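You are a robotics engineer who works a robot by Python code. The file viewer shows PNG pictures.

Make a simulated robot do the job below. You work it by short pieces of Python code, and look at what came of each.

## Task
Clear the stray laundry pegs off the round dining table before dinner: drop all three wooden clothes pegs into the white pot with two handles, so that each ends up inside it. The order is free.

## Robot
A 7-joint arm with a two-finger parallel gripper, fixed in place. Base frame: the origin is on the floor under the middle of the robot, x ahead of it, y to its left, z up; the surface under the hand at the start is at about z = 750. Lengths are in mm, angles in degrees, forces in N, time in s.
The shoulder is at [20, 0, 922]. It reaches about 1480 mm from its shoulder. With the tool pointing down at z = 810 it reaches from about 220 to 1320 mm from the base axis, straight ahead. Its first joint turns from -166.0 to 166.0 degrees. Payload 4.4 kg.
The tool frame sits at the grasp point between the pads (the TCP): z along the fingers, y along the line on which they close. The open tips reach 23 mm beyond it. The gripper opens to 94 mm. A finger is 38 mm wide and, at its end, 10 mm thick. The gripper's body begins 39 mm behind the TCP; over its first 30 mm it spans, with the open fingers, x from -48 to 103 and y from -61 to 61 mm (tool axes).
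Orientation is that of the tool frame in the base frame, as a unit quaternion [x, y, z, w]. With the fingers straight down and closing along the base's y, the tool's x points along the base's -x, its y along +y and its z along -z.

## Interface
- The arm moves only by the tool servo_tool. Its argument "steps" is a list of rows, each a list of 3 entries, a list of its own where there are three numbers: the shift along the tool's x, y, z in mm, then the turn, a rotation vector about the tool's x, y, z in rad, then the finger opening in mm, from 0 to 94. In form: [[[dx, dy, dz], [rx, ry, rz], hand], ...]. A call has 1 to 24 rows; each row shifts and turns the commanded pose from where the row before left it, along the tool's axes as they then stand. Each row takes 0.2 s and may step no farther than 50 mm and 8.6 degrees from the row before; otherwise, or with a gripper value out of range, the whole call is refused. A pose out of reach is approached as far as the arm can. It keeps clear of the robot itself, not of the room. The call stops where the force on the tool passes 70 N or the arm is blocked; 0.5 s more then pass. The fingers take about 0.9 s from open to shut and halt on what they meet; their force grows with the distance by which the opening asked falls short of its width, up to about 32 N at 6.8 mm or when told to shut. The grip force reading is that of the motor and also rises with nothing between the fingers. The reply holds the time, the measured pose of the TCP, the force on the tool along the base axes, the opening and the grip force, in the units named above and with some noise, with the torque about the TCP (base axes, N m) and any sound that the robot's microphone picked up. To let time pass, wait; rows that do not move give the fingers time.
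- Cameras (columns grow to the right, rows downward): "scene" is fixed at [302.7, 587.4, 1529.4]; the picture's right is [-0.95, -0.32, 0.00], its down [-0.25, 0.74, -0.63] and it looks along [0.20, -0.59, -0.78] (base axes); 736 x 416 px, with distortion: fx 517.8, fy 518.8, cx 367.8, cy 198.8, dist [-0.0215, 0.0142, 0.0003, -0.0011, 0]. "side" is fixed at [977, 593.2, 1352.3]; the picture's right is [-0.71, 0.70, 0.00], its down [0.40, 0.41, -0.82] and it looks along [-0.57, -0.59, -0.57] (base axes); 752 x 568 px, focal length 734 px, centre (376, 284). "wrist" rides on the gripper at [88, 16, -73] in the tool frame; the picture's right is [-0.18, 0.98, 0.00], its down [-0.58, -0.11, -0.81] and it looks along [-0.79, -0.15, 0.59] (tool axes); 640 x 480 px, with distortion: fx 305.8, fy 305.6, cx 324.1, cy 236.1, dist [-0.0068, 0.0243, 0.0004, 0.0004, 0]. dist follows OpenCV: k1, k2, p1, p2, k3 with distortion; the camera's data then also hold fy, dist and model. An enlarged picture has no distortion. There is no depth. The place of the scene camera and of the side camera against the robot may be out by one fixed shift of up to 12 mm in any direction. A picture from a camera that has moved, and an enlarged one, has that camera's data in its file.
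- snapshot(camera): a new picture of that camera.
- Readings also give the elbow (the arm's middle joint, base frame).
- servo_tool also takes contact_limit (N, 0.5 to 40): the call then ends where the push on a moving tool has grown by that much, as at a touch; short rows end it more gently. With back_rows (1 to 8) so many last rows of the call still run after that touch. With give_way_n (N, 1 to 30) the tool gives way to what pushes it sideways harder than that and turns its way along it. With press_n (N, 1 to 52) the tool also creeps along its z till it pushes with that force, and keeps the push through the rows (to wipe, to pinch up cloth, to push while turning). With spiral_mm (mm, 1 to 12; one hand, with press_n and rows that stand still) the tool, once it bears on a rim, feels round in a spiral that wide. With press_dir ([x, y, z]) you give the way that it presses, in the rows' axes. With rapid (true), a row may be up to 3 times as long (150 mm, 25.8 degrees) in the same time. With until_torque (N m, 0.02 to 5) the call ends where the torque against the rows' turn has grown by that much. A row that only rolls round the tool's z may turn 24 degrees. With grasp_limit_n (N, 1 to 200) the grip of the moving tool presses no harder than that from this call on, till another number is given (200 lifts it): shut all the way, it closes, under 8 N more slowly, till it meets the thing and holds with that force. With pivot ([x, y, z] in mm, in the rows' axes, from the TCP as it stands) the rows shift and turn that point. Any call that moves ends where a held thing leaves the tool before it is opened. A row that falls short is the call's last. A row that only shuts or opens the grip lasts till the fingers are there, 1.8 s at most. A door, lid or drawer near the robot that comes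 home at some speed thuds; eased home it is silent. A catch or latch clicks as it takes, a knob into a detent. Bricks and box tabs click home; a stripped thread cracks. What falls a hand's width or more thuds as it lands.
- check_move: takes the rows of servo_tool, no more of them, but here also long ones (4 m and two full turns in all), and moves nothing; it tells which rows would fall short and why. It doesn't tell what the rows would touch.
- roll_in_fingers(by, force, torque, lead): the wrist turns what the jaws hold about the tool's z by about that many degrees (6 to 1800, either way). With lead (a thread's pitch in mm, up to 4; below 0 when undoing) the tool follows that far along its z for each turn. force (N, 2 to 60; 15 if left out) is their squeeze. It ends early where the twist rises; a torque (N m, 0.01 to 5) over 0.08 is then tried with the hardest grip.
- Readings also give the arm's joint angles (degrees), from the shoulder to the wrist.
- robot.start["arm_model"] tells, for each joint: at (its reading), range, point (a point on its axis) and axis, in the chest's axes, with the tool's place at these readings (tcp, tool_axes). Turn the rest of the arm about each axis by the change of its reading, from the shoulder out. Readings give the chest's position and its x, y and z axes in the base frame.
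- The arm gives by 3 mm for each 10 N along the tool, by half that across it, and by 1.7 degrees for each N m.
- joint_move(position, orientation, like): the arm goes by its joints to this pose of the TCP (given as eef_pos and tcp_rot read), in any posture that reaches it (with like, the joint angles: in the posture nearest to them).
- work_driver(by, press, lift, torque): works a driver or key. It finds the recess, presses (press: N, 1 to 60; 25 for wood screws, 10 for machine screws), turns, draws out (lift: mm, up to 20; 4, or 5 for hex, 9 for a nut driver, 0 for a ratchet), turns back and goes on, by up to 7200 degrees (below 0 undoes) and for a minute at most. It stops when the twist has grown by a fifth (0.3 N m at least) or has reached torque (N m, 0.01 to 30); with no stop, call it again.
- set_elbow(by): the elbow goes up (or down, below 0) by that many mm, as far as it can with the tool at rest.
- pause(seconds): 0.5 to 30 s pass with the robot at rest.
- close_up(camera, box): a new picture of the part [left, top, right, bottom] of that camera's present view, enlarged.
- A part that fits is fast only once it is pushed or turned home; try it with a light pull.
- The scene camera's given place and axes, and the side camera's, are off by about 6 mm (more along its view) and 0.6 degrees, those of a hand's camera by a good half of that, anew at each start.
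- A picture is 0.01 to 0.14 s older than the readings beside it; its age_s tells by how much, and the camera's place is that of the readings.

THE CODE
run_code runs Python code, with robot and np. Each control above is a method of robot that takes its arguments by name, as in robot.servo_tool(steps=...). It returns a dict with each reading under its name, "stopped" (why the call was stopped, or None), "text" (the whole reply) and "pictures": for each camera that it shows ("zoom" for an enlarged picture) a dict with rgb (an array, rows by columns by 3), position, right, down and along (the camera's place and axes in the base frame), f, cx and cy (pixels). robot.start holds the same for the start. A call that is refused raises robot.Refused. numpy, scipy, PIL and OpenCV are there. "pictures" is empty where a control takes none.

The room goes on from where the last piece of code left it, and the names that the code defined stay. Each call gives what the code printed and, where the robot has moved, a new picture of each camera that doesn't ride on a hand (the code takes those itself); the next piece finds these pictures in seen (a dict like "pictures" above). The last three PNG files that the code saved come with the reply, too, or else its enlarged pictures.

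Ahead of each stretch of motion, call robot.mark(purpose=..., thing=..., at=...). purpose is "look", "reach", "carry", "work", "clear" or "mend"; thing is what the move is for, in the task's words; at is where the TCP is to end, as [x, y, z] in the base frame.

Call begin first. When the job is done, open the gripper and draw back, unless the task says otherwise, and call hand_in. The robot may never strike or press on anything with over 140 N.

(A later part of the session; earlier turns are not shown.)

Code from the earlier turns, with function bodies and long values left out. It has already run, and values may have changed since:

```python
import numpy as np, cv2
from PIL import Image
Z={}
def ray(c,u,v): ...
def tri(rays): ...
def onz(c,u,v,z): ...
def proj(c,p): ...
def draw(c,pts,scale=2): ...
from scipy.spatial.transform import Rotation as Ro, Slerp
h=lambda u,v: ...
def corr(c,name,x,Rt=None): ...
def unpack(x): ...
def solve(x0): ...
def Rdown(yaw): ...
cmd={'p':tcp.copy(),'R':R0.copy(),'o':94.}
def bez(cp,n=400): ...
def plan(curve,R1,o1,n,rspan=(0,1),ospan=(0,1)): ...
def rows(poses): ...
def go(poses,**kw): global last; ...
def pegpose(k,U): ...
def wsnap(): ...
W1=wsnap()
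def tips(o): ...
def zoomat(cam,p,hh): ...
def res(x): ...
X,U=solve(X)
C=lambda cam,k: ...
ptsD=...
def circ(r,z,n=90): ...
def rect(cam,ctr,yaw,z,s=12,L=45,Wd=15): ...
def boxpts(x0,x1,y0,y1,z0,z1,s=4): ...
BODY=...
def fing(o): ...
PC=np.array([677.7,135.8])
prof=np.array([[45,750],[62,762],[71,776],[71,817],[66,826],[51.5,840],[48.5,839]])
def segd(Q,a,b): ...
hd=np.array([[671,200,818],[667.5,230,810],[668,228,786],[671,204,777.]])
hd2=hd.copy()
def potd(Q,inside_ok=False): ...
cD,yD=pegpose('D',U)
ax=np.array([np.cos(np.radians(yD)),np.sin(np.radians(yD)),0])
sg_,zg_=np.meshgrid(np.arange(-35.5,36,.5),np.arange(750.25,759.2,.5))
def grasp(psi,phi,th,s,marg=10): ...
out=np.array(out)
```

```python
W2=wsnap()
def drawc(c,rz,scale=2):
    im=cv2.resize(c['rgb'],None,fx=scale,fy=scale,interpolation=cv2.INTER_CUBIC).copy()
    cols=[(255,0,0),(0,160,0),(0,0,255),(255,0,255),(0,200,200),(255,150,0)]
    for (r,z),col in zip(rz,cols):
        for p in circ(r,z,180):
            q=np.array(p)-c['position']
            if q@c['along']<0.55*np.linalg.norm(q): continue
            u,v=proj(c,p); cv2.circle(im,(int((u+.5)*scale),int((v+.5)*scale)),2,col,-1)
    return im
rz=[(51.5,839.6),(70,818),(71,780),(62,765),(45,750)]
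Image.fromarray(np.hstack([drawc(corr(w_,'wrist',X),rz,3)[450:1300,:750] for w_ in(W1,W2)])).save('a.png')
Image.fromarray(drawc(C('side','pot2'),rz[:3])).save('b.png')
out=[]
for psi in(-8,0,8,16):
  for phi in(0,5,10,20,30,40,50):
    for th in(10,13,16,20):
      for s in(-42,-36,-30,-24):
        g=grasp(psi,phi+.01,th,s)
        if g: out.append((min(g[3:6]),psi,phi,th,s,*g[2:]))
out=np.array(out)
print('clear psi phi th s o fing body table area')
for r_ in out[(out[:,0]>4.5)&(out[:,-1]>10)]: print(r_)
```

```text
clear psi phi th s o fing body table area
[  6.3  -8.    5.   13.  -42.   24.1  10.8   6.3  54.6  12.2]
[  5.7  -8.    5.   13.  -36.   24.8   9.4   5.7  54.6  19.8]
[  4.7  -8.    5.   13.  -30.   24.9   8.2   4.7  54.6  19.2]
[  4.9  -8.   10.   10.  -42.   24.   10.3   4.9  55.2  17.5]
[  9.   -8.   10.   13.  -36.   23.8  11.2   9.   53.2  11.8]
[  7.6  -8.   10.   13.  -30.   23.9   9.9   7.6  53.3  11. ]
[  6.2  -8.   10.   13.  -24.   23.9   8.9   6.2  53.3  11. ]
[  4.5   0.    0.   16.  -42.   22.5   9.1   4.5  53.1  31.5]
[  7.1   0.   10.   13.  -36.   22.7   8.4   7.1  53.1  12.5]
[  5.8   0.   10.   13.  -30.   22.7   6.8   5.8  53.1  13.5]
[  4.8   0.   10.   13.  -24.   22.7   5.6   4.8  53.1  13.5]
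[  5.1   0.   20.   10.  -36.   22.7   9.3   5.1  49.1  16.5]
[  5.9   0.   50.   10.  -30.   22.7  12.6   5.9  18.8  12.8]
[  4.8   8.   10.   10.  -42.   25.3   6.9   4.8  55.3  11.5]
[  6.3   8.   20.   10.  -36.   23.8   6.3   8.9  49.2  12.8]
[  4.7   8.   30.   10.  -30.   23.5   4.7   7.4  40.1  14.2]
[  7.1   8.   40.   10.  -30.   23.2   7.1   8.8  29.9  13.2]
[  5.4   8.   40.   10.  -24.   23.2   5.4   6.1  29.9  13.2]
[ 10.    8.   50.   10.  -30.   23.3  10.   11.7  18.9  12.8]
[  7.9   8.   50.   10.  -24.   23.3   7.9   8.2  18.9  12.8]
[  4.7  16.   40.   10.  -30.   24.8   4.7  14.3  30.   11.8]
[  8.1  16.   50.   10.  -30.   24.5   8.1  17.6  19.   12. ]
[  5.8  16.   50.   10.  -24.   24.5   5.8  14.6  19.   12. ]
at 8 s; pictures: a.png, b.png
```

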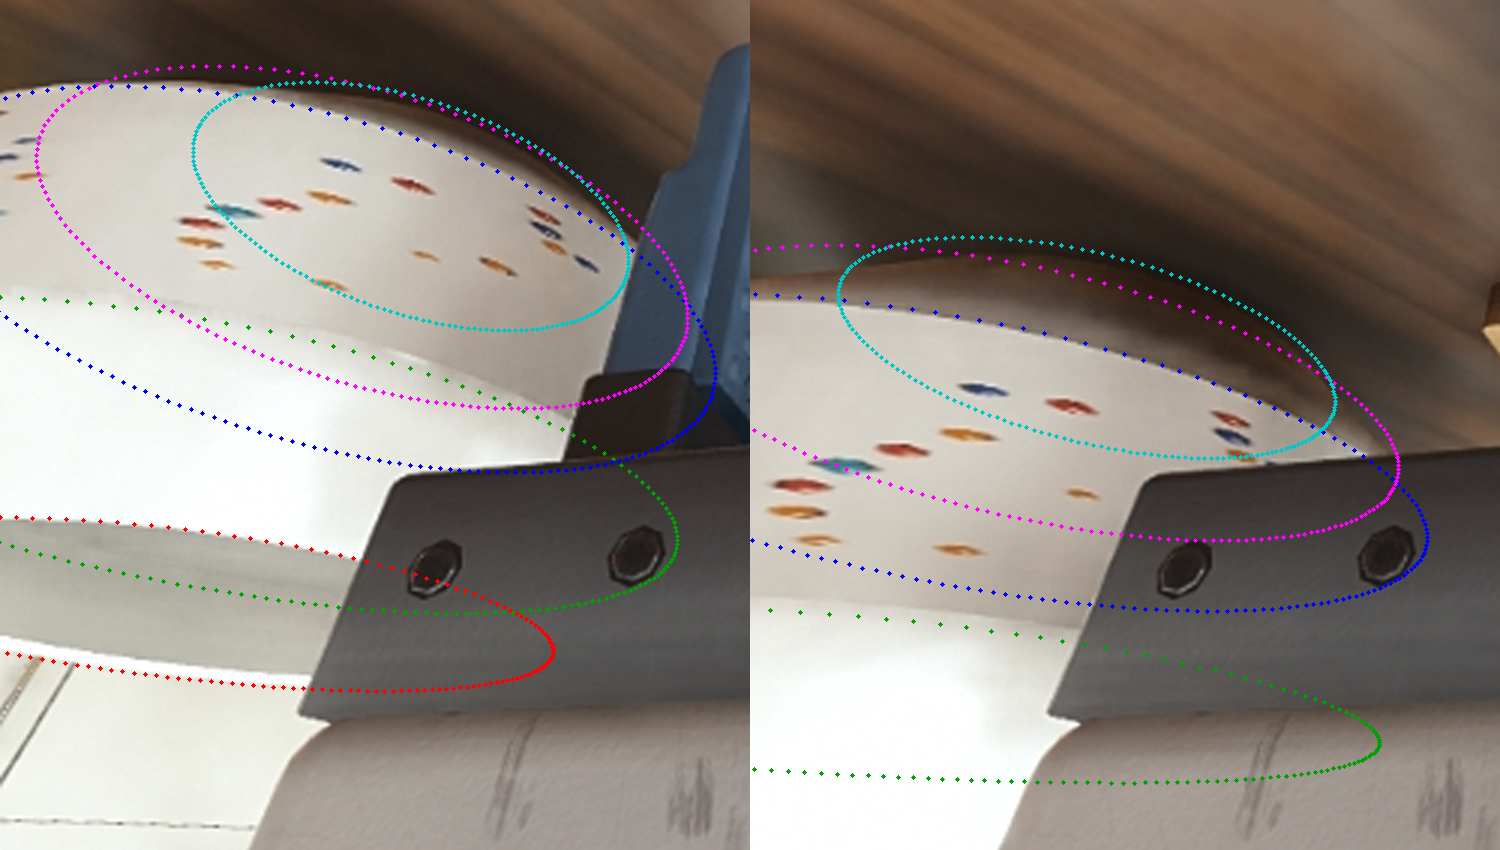

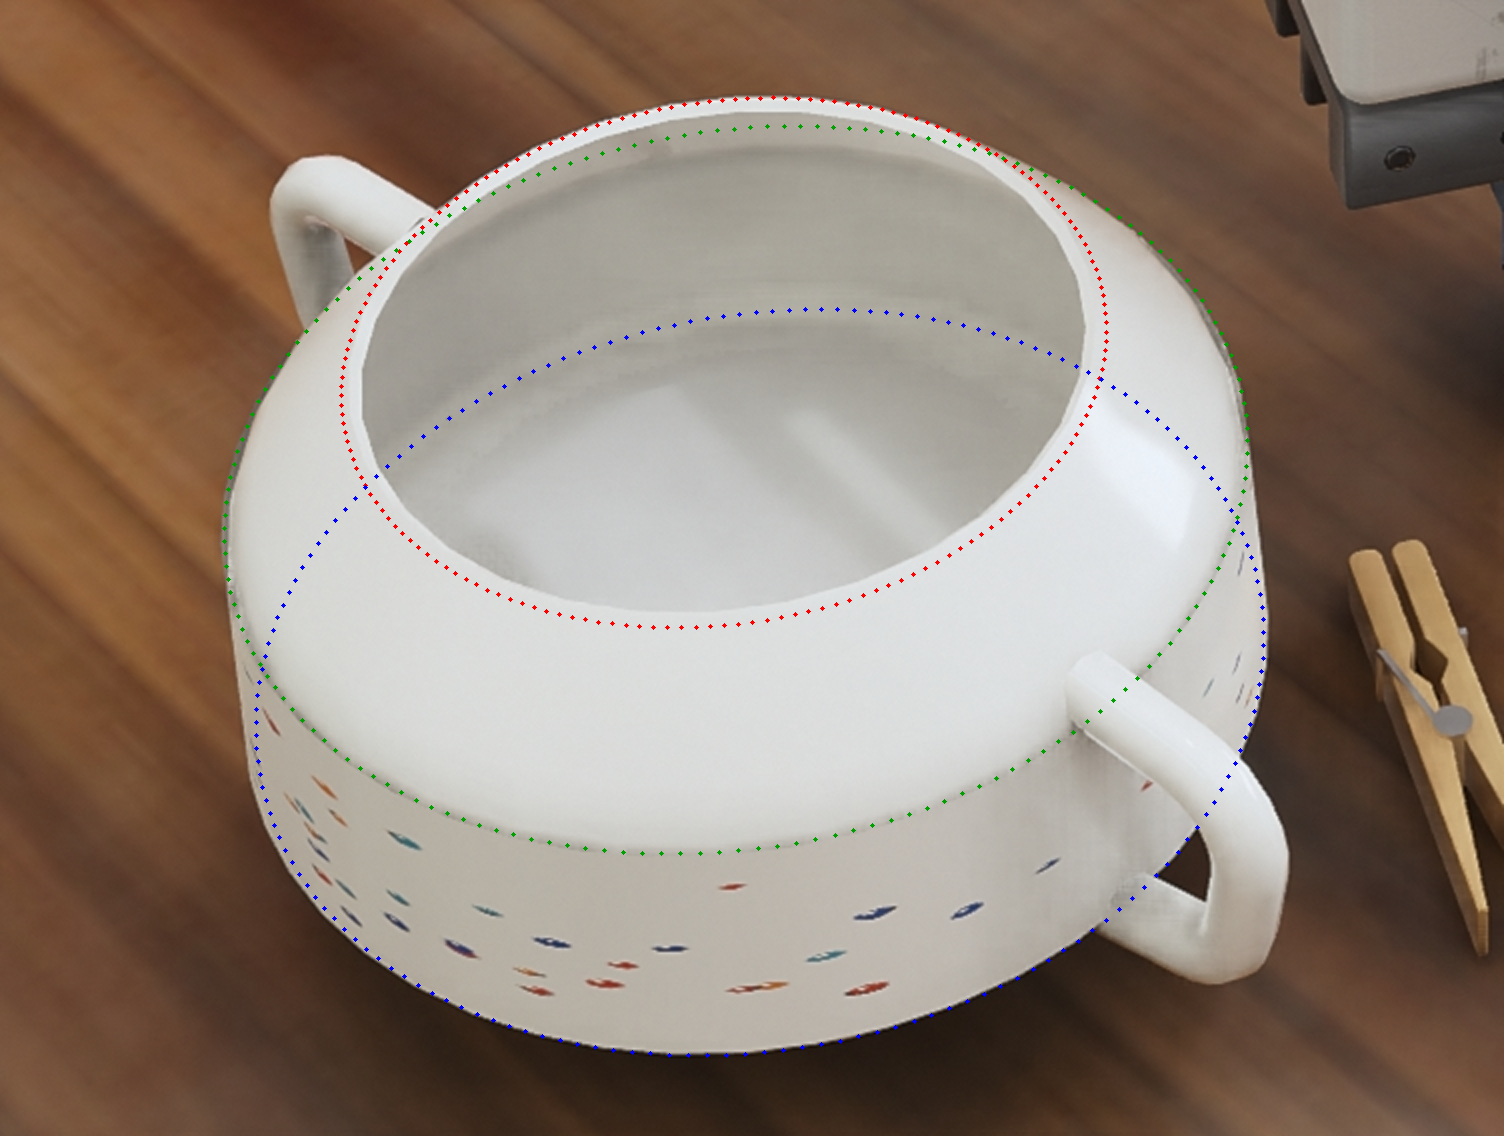

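```python
prof=np.array([[42,750],[58,765],[71,779],[70.5,818],[63,828],[51.5,840],[48.5,839]])
out=[]
for psi in(8,12,16,20):
  for phi in(50,53,56):
    for th in(0,2,4):
      for s in(-32,-28,-24):
        g=grasp(psi,phi,th,s,11)
        if g: out.append((min(g[3:6]),psi,phi,th,s,*g[2:]))
out=np.array(out)
print('clear psi phi th s o fing body table area')
for r_ in out[(out[:,0]>7)&(out[:,-1]>30)]: print(r_)
```

```text
clear psi phi th s o fing body table area
[  7.    8.   53.    2.  -32.   24.3   8.    7.   15.   38.5]
[  8.6   8.   53.    4.  -32.   24.2   8.8   8.6  15.2  30.8]
[  7.7   8.   56.    0.  -32.   24.2   8.3   7.7  11.3  44.8]
[  8.8   8.   56.    2.  -32.   24.1   9.    8.8  11.5  36.5]
[  7.1   8.   56.    4.  -28.   24.7   7.6   7.1  11.7  41.2]
[  7.2  12.   50.    4.  -32.   24.9   7.2   9.7  18.7  30.5]
[  7.5  12.   53.    2.  -32.   24.9   7.5   9.7  15.   36.5]
[  7.9  12.   56.    0.  -32.   24.8   7.9  10.2  11.3  42.2]
[  8.6  12.   56.    2.  -32.   24.7   8.6  11.7  11.5  34.5]
[  7.2  16.   53.    2.  -32.   25.6   7.2  12.5  15.   34. ]
[  7.8  16.   56.    0.  -32.   25.4   7.8  13.   11.3  39.8]
[  8.4  16.   56.    2.  -32.   25.3   8.4  14.5  11.5  32.2]
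[  7.2  20.   53.    2.  -32.   26.2   7.2  15.3  15.1  31.8]
[  7.9  20.   56.    0.  -32.   26.    7.9  15.8  11.3  37.2]
at 8 s; pictures: none, as the robot has not moved
```

```python
cmd['p']=np.array([528.2,156.7,776.3])
GD,RD,oD,*rest=grasp(12,53,2,-30,11); print(GD,oD,rest)
PD=GD+[0,0,22]-ax*12+np.cross([0,0,-1],ax)*2
ps=plan(bez([cmd['p'],cmd['p']+[0,25,55],PD+[-45,20,35],PD]),RD,26,13,rspan=(0.05,1),ospan=(0.1,.7))
def chk(ps,inside=False,held=None):
    for p,R,o in ps:
        F=p+fing(o if held is None else 12)@R.T;B=p+BODY@R.T
        print(p,'fing %.1f body %.1f table %.1f %.1f'%(potd(F,inside),potd(B),F[:,2].min()-750,B[:,2].min()-750),'' if held is None else 'peg %.1f z %.1f'%(potd(p+held@R.T,True),(p+held@R.T)[:,2].min()))
    rw=rows(ps); print(max(np.linalg.norm(r[0]) for r in rw),max(np.degrees(np.linalg.norm(r[1])) for r in rw))
    print(robot.check_move(steps=rw)['text'])
chk(ps+[(PD+(GD-PD)*t,RD,26) for t in(.33,.66,1)])
```

```text
[618.2 232.9 780.5] 25.327933833645385 [np.float64(6.271532279381845), np.float64(8.26510094700154), np.float64(15.04115013156229), np.float64(46.0)]
[528.2 157.9 778.8] fing 60.0 body 27.5 table 5.8 67.7 
[528.7 161.7 785.6] fing 59.6 body 28.6 table 12.0 73.0 
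[530.5 168.8 795. ] fing 58.9 body 32.2 table 20.3 79.5 
[534.4 179.2 805.1] fing 58.5 body 38.0 table 28.9 85.2 
[541.1 192.5 814. ] fing 56.8 body 44.8 table 36.3 88.7 
[550.4 207.3 820.5] fing 52.9 body 50.7 table 41.5 88.8 
[562.1 221.9 823.8] fing 48.2 body 55.6 table 43.8 85.4 
[575.8 234.7 823.8] fing 41.6 body 49.6 table 43.1 78.5 
[590.2 243.5 820.3] fing 33.9 body 45.3 table 39.4 68.6 
[603.5 247.3 814.5] fing 27.1 body 40.3 table 33.9 57.3 
[613.7 247.  808.5] fing 20.6 body 35.4 table 28.2 46.9 
[619.9 245.3 804.1] fing 15.8 body 32.1 table 24.2 39.7 
[622.  244.4 802.5] fing 14.0 body 30.9 table 22.7 37.0 
[620.8 240.6 795.2] fing 11.3 body 23.4 table 15.4 29.8 
[619.5 236.8 788. ] fing 8.6 body 15.9 table 8.2 22.5 
[618.2 232.9 780.5] fing 6.0 body 8.3 table 0.7 15.0 
19.108914369516153 6.552501191648499
every row is in reach
at 8 s; pictures: scene, side
```

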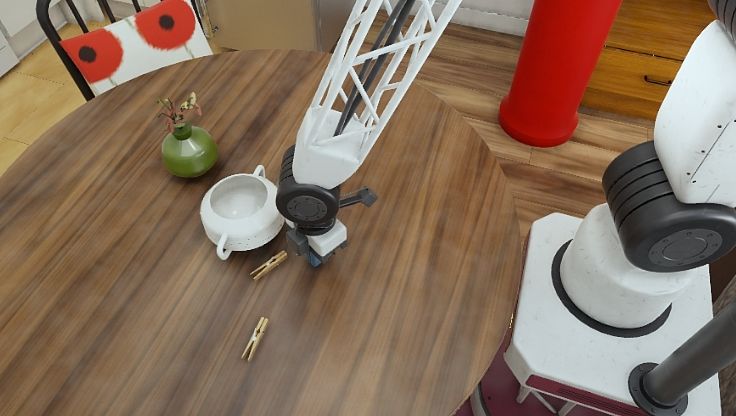

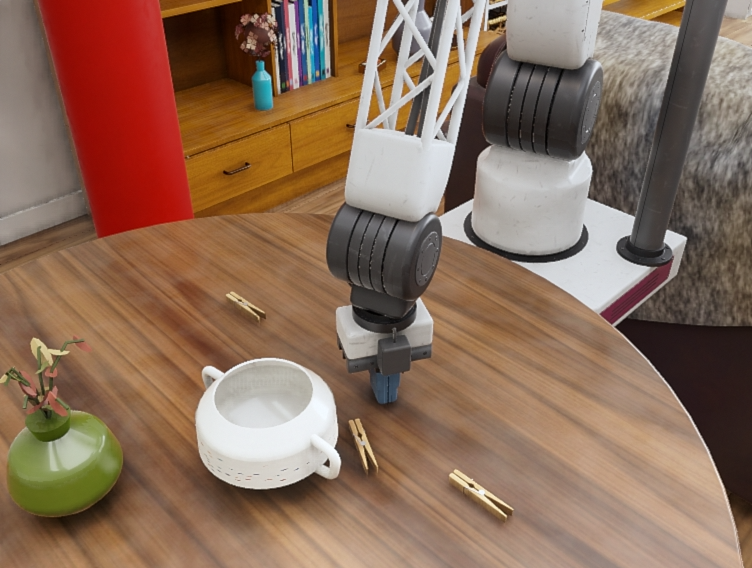

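```python
GD,RD,oD,*rest=grasp(12,53,2,-31,11)
robot.mark(purpose='mend',thing='wooden clothes peg (moved next to the pot)',at=GD.tolist())
go(ps)
W3=wsnap()
DP=[p for k,p in U['pp'].items() if k[0]=='D']
gt=[GD+RD@[sx*18.3,sy*13,22.8] for sx in(-1,) for sy in(-1,1)]
Image.fromarray(draw(corr(W3,'wrist',X),DP+gt+tips(26)+list(hd))).save('c.png')
Image.fromarray(draw(corr(zoomat('scene',cmd['p']-[0,10,20],50),'scene',X),tips(26)+DP)).save('a.png')
```

```text
t: 10.9
eef_pos: [621.1, 244.0, 802.7]
tcp_rot: [-0.536, 0.716, -0.284, -0.345]
force: [-0.9, 0.5, 0.0]
moment: [-0.06, 0.0, 0.0]
opening: 26.0
grasp_force: 0.0
joint angles: [-31.0, 20.7, 26.3, 104.4, -36.0, 75.0, -18.0]
elbow: [361.1, 208.5, 1433.9]
joints allow a turn about the tool's z of: [190.0, -150.0]
chest position: [-0.4, 0.4, 922.4]
chest axes: [[1.0, 0.0, 0.0], [0.0, 1.0, 0.0], [0.0, 0.0, 1.0]]
cmd [622.  244.4 802.5]
at 11 s; pictures: scene, side, c.png, a.png
```

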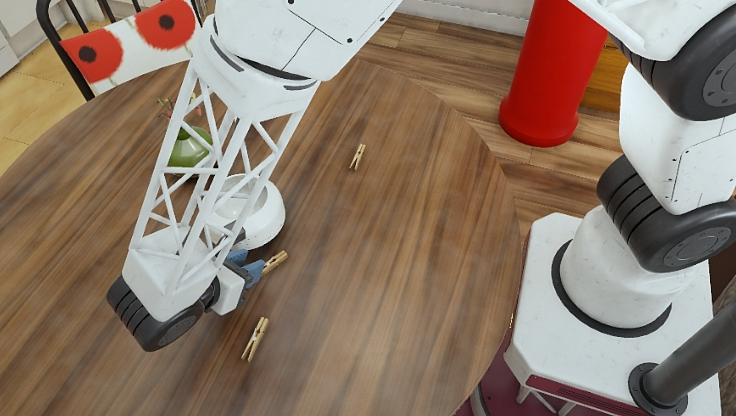

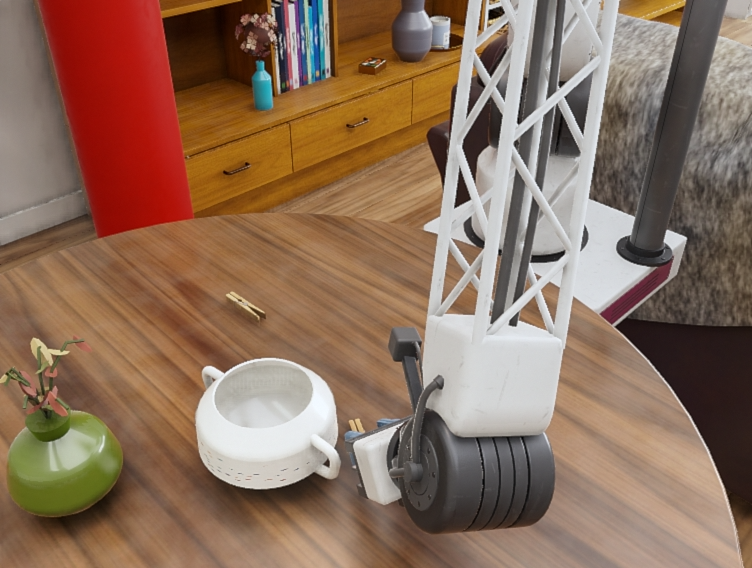

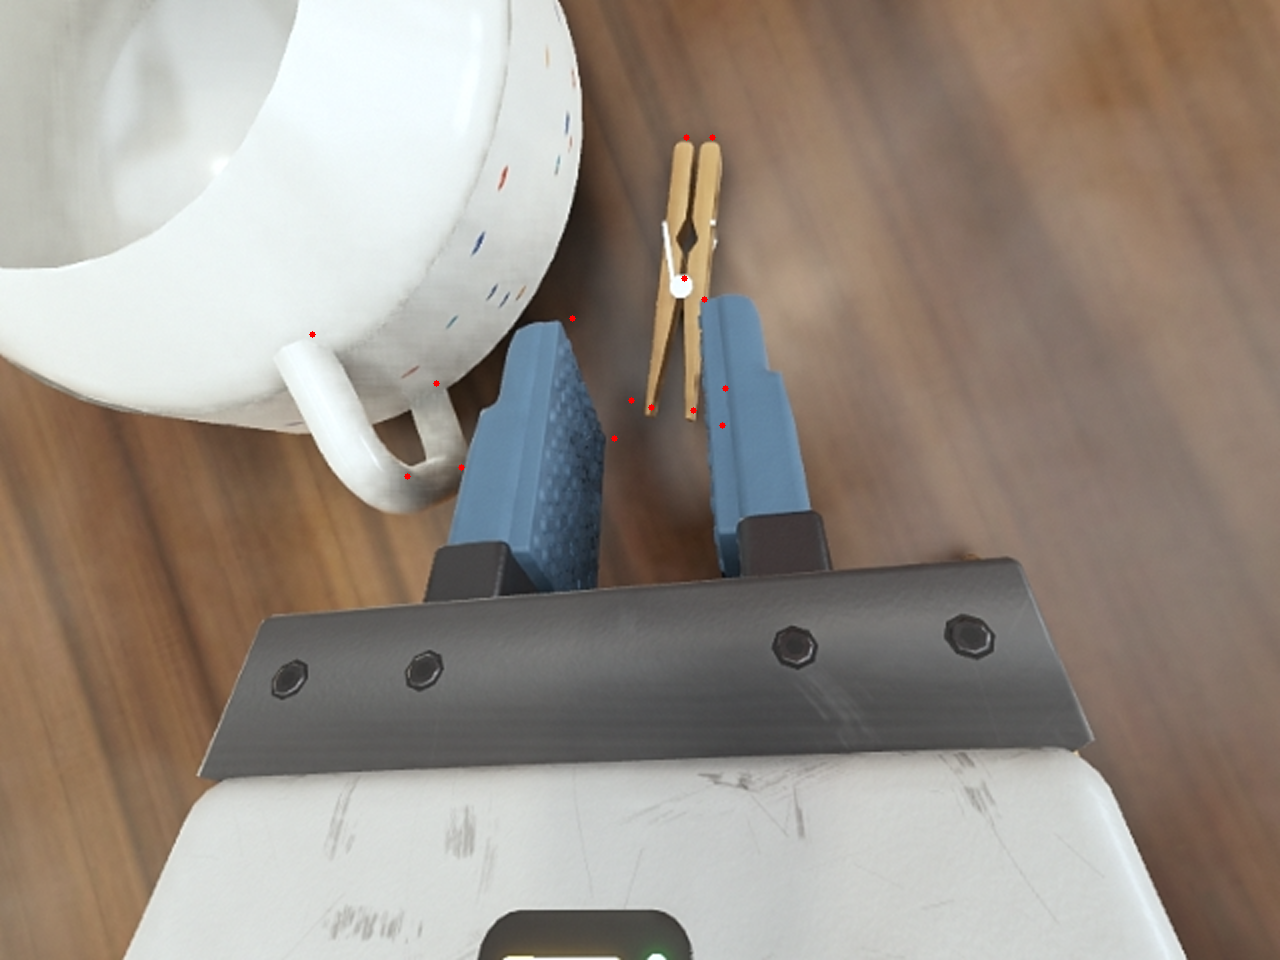

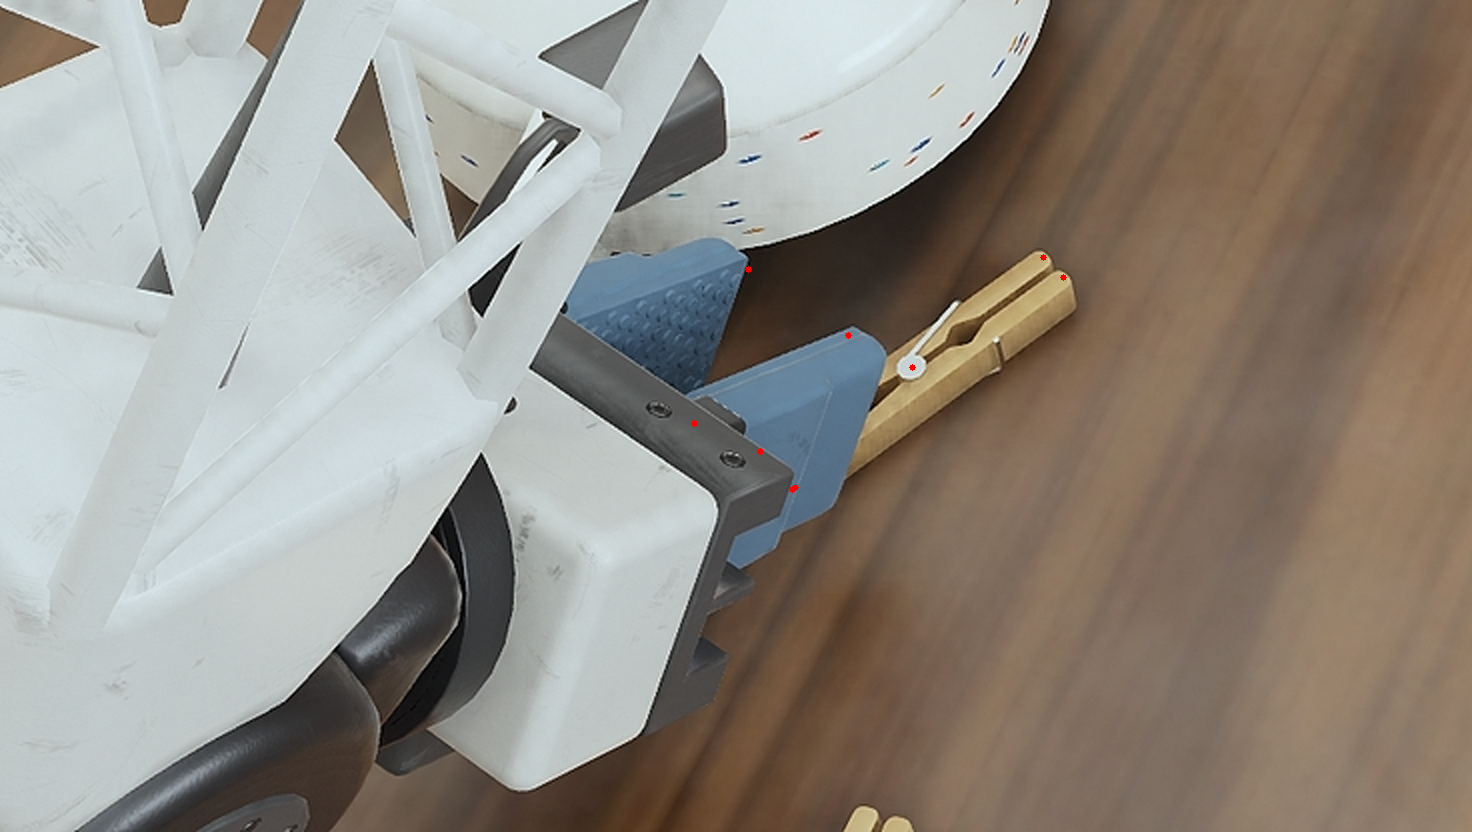

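```python
GD2=GD-ax*0.8
robot.mark(purpose='reach',thing='wooden clothes peg (next to the pot)',at=GD2.tolist())
go(plan(bez([cmd['p'],GD2]),RD,26,4),contact_limit=4)
W4=wsnap()
Image.fromarray(draw(corr(W4,'wrist',X),DP)).save('c.png')
Image.fromarray(draw(corr(zoomat('scene',cmd['p']-[0,10,20],40),'scene',X),tips(26)+DP)).save('a.png')
```

```text
t: 12.3
eef_pos: [619.2, 234.8, 780.4]
tcp_rot: [-0.537, 0.716, -0.283, -0.345]
force: [0.8, 0.0, 0.7]
moment: [-0.01, 0.01, 0.01]
opening: 26.0
grasp_force: 0.2
joint angles: [-30.4, 21.6, 27.3, 104.5, -36.8, 73.2, -17.0]
elbow: [375.5, 207.3, 1423.1]
joints allow a turn about the tool's z of: [190.0, -150.0]
chest position: [-0.4, 0.4, 922.4]
chest axes: [[1.0, 0.0, 0.0], [0.0, 1.0, 0.0], [0.0, 0.0, 1.0]]
cmd [619.  234.5 780.5]
at 12 s; pictures: scene, side, c.png, a.png
```

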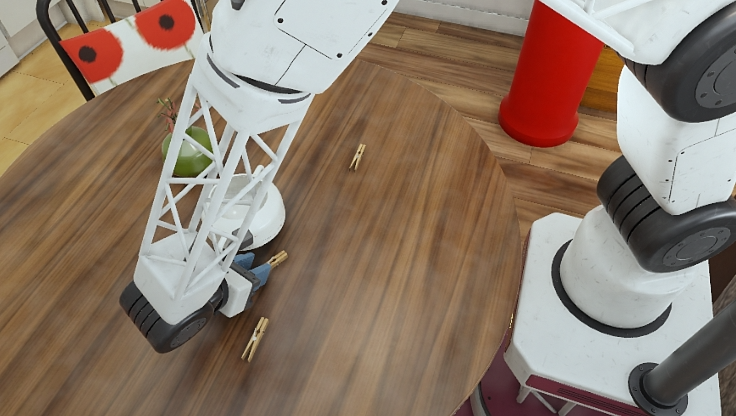

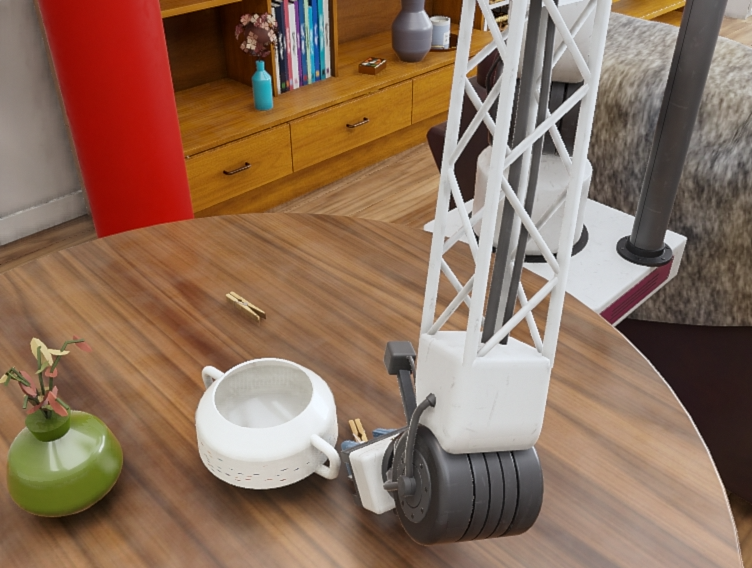

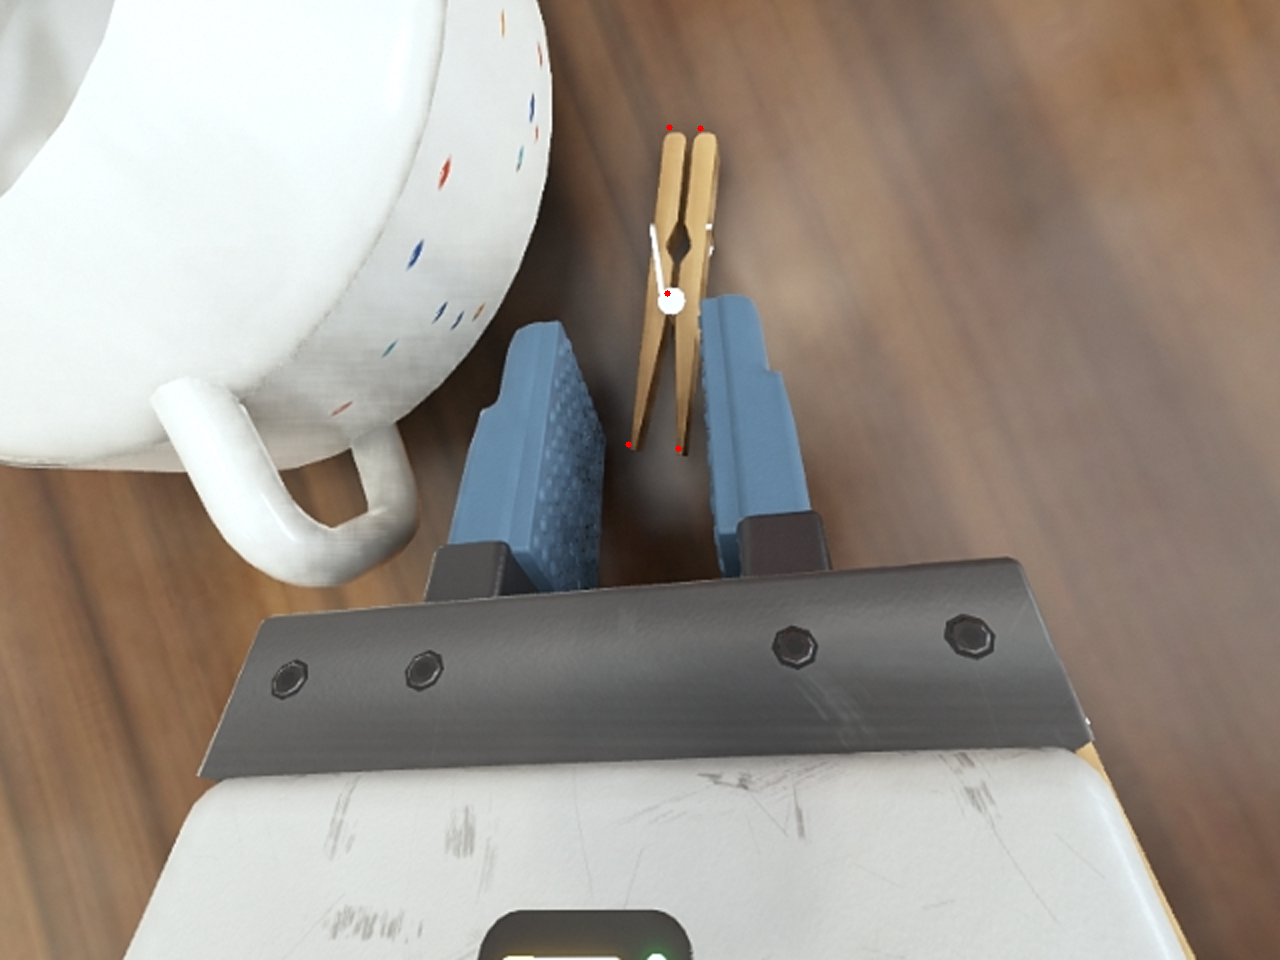

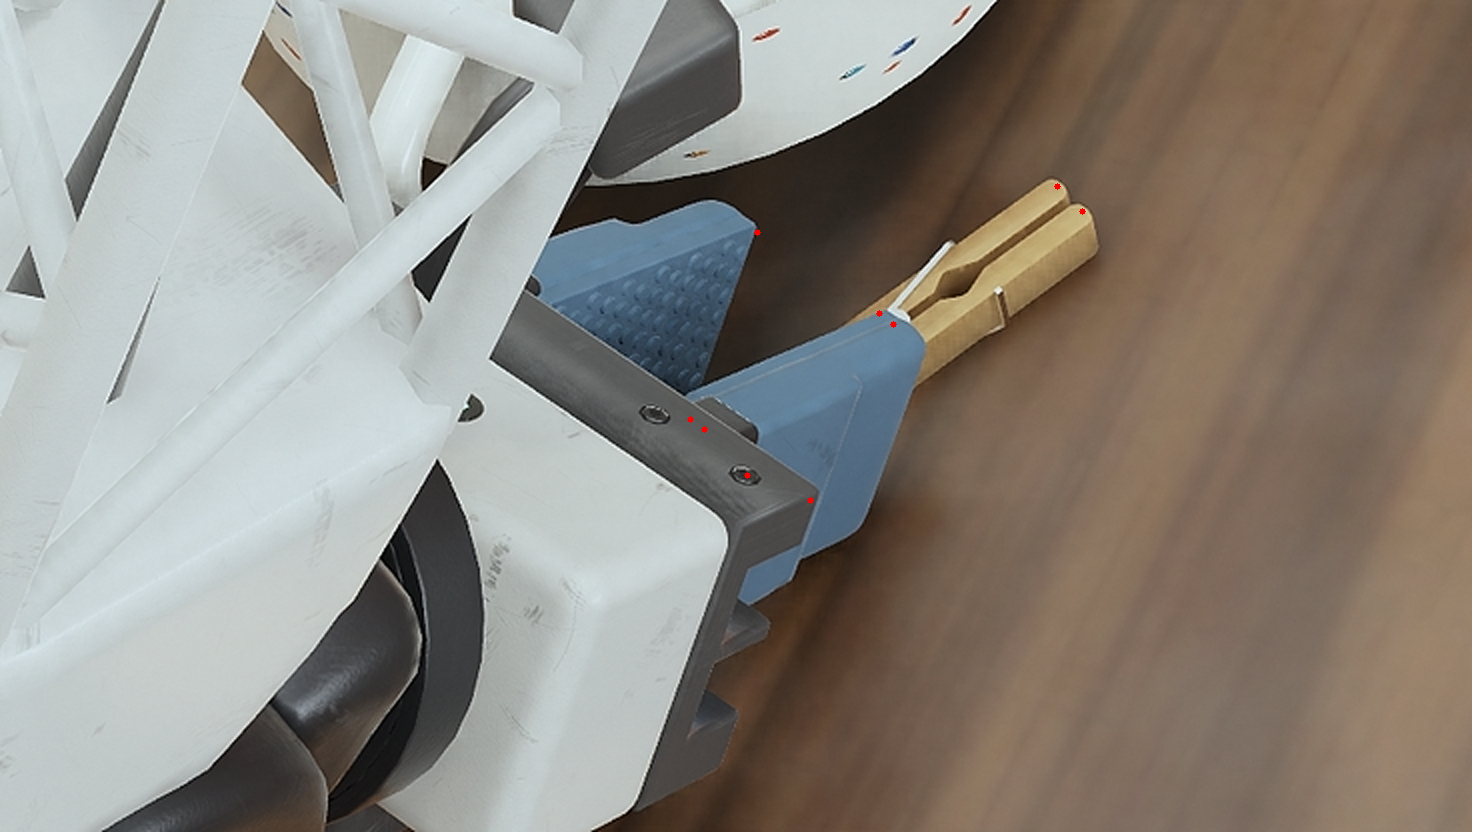

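```python
go([(cmd['p'],cmd['R'],0)],grasp_limit_n=7.5)
W5=wsnap()
Image.fromarray(draw(corr(W5,'wrist',X),DP)).save('c.png')
```

```text
t: 13.9
eef_pos: [619.2, 234.9, 780.5]
tcp_rot: [-0.536, 0.717, -0.283, -0.345]
force: [-0.1, 0.3, 0.5]
mean force: [0.05, 0.01, -0.06]
moment: [0.02, 0.02, -0.01]
opening: 11.8
grasp_force: 11.0
joint angles: [-30.4, 21.6, 27.3, 104.5, -36.7, 73.2, -17.0]
elbow: [374.9, 205.9, 1419.7]
joints allow a turn about the tool's z of: [190.0, -150.0]
chest position: [-0.4, 0.4, 922.4]
chest axes: [[1.0, 0.0, 0.0], [0.0, 1.0, 0.0], [0.0, 0.0, 1.0]]
cmd [619.  234.5 780.5]
at 14 s; pictures: scene, side, c.png
```

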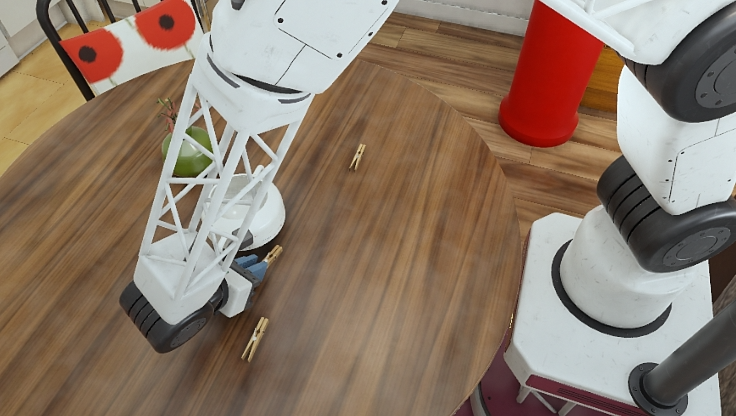

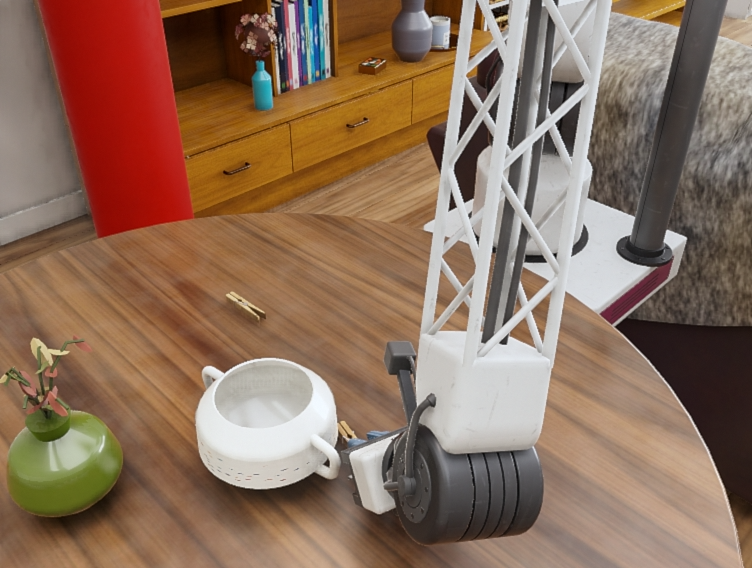

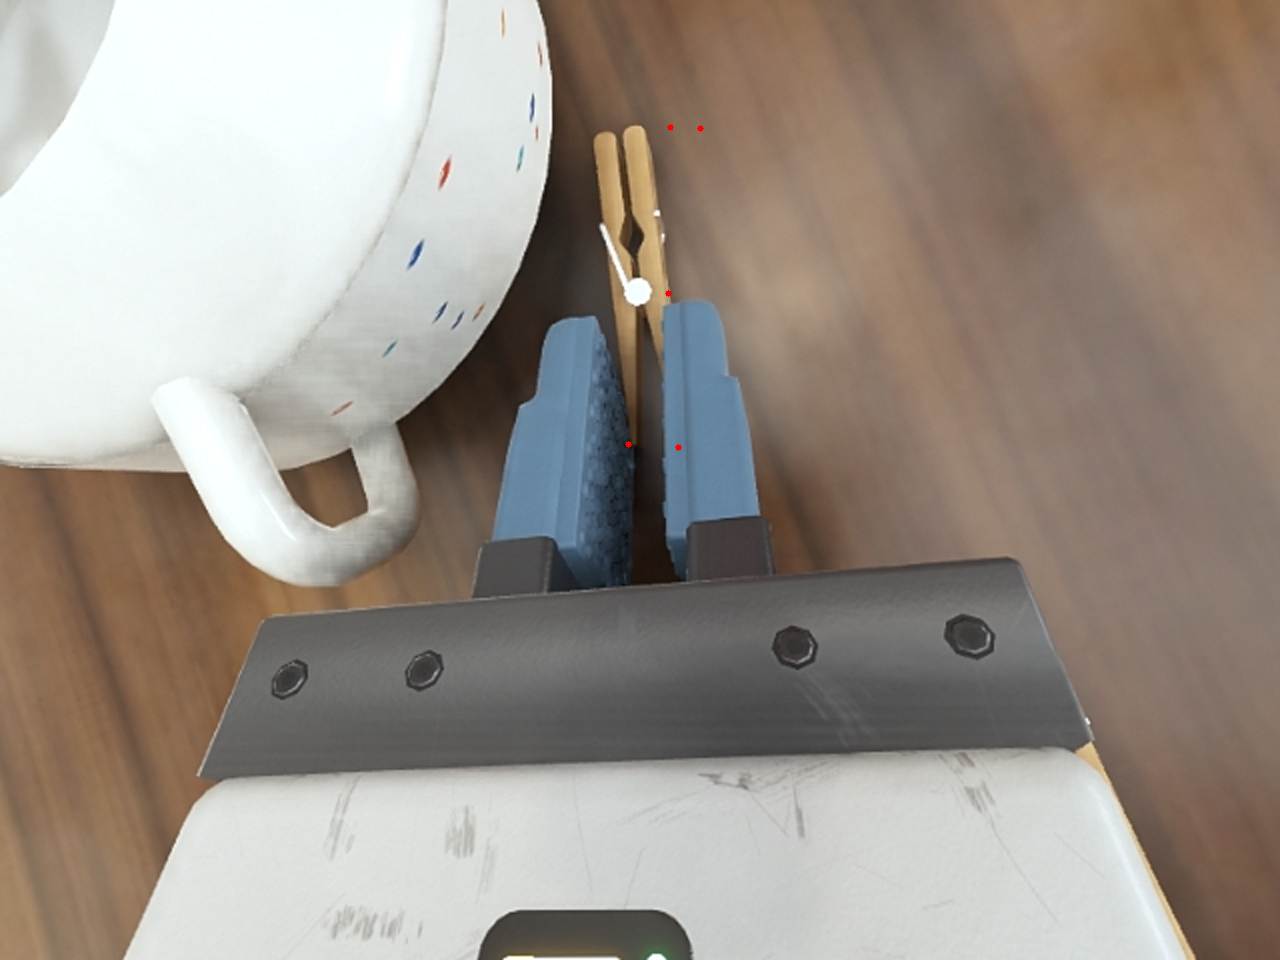

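```python
cw=corr(W5,'wrist',X)
j=onz(cw,*h(620,128),759.2); sp=onz(cw,*h(638,291),760.2); a_=(j-sp); a_[2]=0; a_/=np.linalg.norm(a_); print(j,sp)
Rp=np.c_[a_,np.cross([0,0,1],a_),[0,0,1]]
held=((j+boxpts(-72,0,-6.5,6.5,-9.5,0)@Rp.T)-cmd['p'])@cmd['R']; print(held.min(0),held.max(0))
T=np.array([PC[0],PC[1]+2,848.])
p0=cmd['p']
ps=plan(bez([p0,p0+[-35,15,45],p0+[-15,0,190],T+[-5,15,170],T+[0,0,90],T]),Rdown(270),0,17,rspan=(0.15,.9))
chk(ps,True,held)
```

```text
[600.5 161.1 759.2] [610.1 197.1 760.2]
[-22.6  -7.4  15.7] [28.8  6.5 79.1]
[617.1 235.3 783.2] fing 14.3 body 11.7 table 3.6 17.7 peg 15.9 z 752.4
[612.6 237.1 791.5] fing 18.6 body 18.2 table 12.0 26.1 peg 13.8 z 760.7
[608.  238.5 805.7] fing 22.8 body 27.9 table 26.2 40.5 peg 15.4 z 774.7
[605.  238.5 825.1] fing 26.0 body 39.9 table 45.4 61.7 peg 18.0 z 791.8
[604.6 236.2 848.3] fing 33.9 body 55.1 table 68.5 88.5 peg 17.1 z 810.9
[607.2 231.2 874. ] fing 43.7 body 76.8 table 94.0 119.0 peg 17.6 z 831.0
[613.  222.9 900.4] fing 54.5 body 101.3 table 120.6 151.4 peg 23.8 z 851.1
[622.4 210.9 925.8] fing 65.6 body 119.3 table 146.0 182.9 peg 31.3 z 869.9
[635.7 194.3 946.8] fing 79.4 body 136.1 table 167.6 210.5 peg 45.1 z 884.8
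[652.8 172.7 955.8] fing 87.6 body 142.1 table 177.4 225.8 peg 50.8 z 888.4
[667.2 153.8 941.9] fing 75.9 body 129.7 table 164.7 217.8 peg 36.9 z 870.1
[673.7 144.4 918.4] fing 56.6 body 110.0 table 142.6 199.4 peg 19.3 z 843.3
[676.4 140.3 895.6] fing 38.3 body 90.7 table 121.0 180.5 peg 22.5 z 818.3
[677.4 138.5 876.1] fing 25.7 body 73.7 table 102.5 163.7 peg 27.4 z 797.5
[677.6 137.9 861. ] fing 22.0 body 60.0 table 88.0 150.0 peg 23.0 z 781.9
[677.7 137.8 851.4] fing 20.8 body 50.4 table 78.4 140.4 peg 24.9 z 772.3
[677.7 137.8 848. ] fing 19.9 body 47.0 table 75.0 137.0 peg 26.3 z 768.9
29.900229234563387 6.467406866735112
every row is in reach
at 14 s; pictures: scene, side
```

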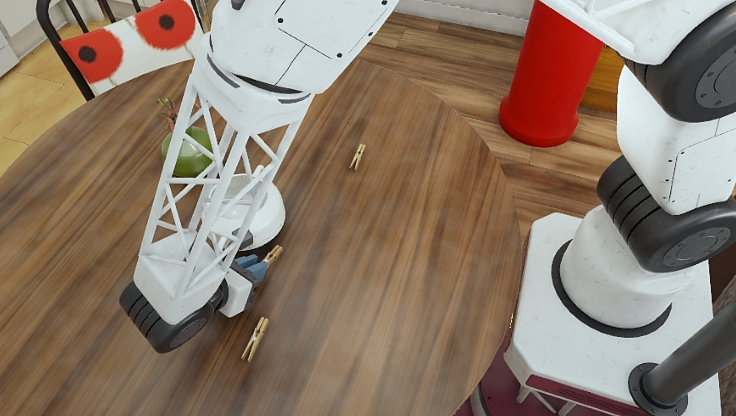

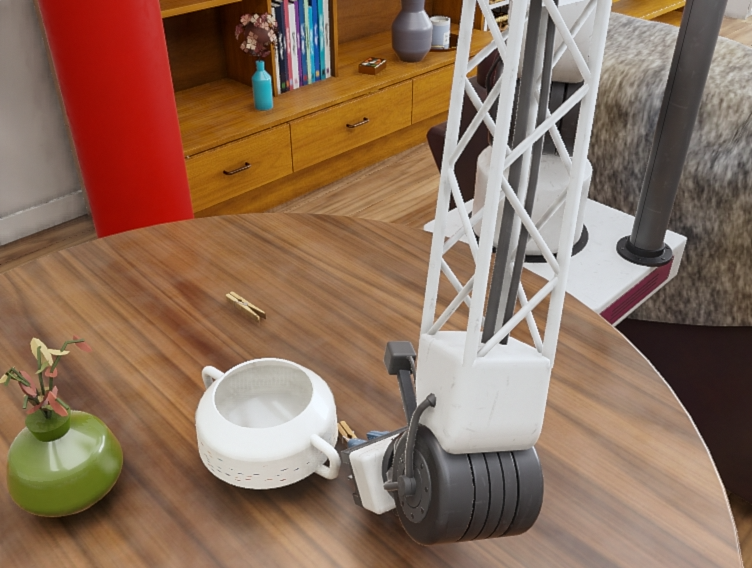

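```python
robot.mark(purpose='carry',thing='wooden clothes peg into the white pot',at=T.tolist())
go(ps)
W6=wsnap(); Image.fromarray(W6['rgb']).save('c.png')
```

```text
t: 17.8
eef_pos: [679.2, 138.5, 847.0]
tcp_rot: [-0.705, 0.709, 0.0, -0.001]
force: [-0.1, 0.4, -0.2]
moment: [0.0, 0.06, 0.01]
opening: 11.6
grasp_force: 11.1
joint angles: [-11.9, 8.4, 25.5, 111.4, -0.1, 34.8, -77.9]
elbow: [292.6, 57.3, 1511.1]
joints allow a turn about the tool's z of: [250.0, -90.0]
chest position: [-0.4, 0.4, 922.4]
chest axes: [[1.0, 0.0, 0.0], [0.0, 1.0, 0.0], [0.0, 0.0, 1.0]]
cmd [677.7 137.8 848. ]
at 18 s; pictures: scene, side, c.png
```

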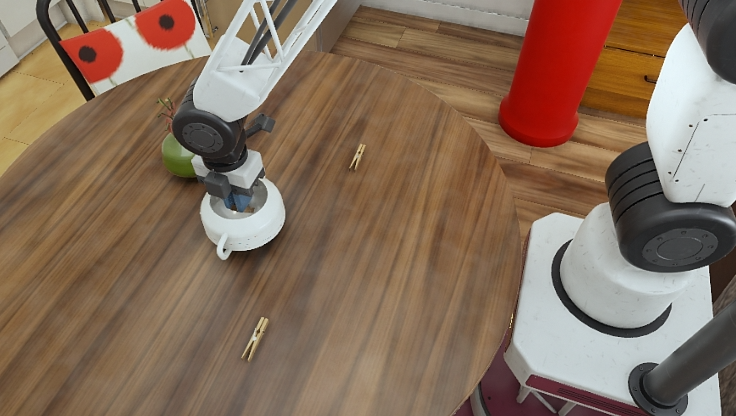

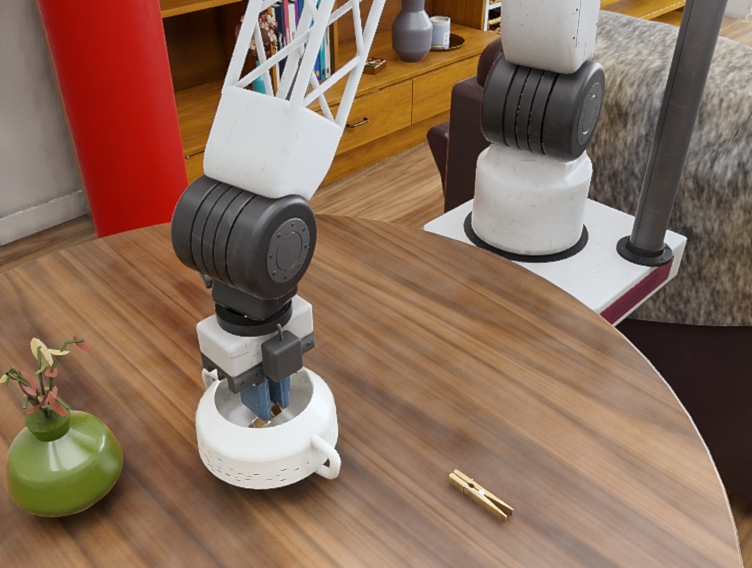

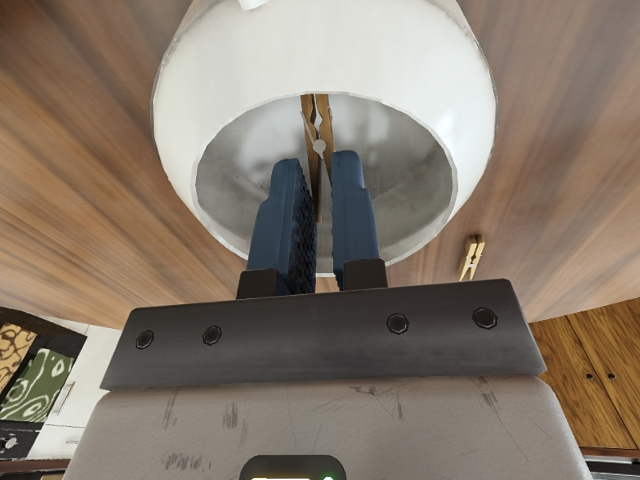

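```python
robot.mark(purpose='clear',thing='wooden clothes peg in the white pot',at=T.tolist())
go([(cmd['p'],cmd['R'],34)])
W7=wsnap(); Image.fromarray(W7['rgb']).save('c.png')
c,yaw=pegpose('C',U); G=np.array([c[0],c[1],775.3]); H=G+[0,0,25]
p0=cmd['p']
ps=plan(bez([p0,p0+[0,0,70],p0+[-30,50,70],H+[0,0,110],H]),Rdown(yaw),34,12)
chk(ps,True)
```

```text
t: 18.5
eef_pos: [679.2, 138.6, 847.0]
tcp_rot: [-0.705, 0.709, 0.0, -0.001]
force: [0.3, 0.9, 0.5]
mean force: [0.08, -0.05, 0.09]
moment: [-0.02, 0.02, -0.01]
opening: 33.7
grasp_force: 0.1
joint angles: [-11.9, 8.4, 25.5, 111.4, -0.1, 34.8, -77.9]
elbow: [292.6, 57.3, 1511.1]
joints allow a turn about the tool's z of: [250.0, -90.0]
chest position: [-0.4, 0.4, 922.4]
chest axes: [[1.0, 0.0, 0.0], [0.0, 1.0, 0.0], [0.0, 0.0, 1.0]]
cmd [677.7 137.8 848. ]
[677.6 138.  854.1] fing 14.2 body 53.1 table 81.1 143.1 
[676.1 140.5 870.5] fing 14.2 body 69.5 table 97.5 159.5 
[668.8 152.7 891. ] fing 28.0 body 90.0 table 118.0 180.0 
[653.9 177.7 902.9] fing 39.9 body 101.9 table 129.9 191.9 
[635.6 208.6 905. ] fing 42.2 body 104.0 table 132.0 194.0 
[616.3 241.  899.6] fing 55.2 body 102.8 table 126.6 188.6 
[597.8 272.1 887.6] fing 67.0 body 103.2 table 114.6 176.6 
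[582.1 298.7 869.2] fing 78.8 body 96.8 table 96.2 158.2 
[571.2 317.  846. ] fing 92.0 body 91.9 table 73.0 135.0 
[566.  325.8 822.9] fing 98.6 body 83.7 table 49.9 111.9 
[564.7 328.1 806.4] fing 100.9 body 76.0 table 33.4 95.4 
[564.6 328.2 800.3] fing 100.2 body 73.1 table 27.3 89.3 
38.11241610426616 0.0799053436658429
every row is in reach
at 19 s; pictures: scene, side, c.png
```

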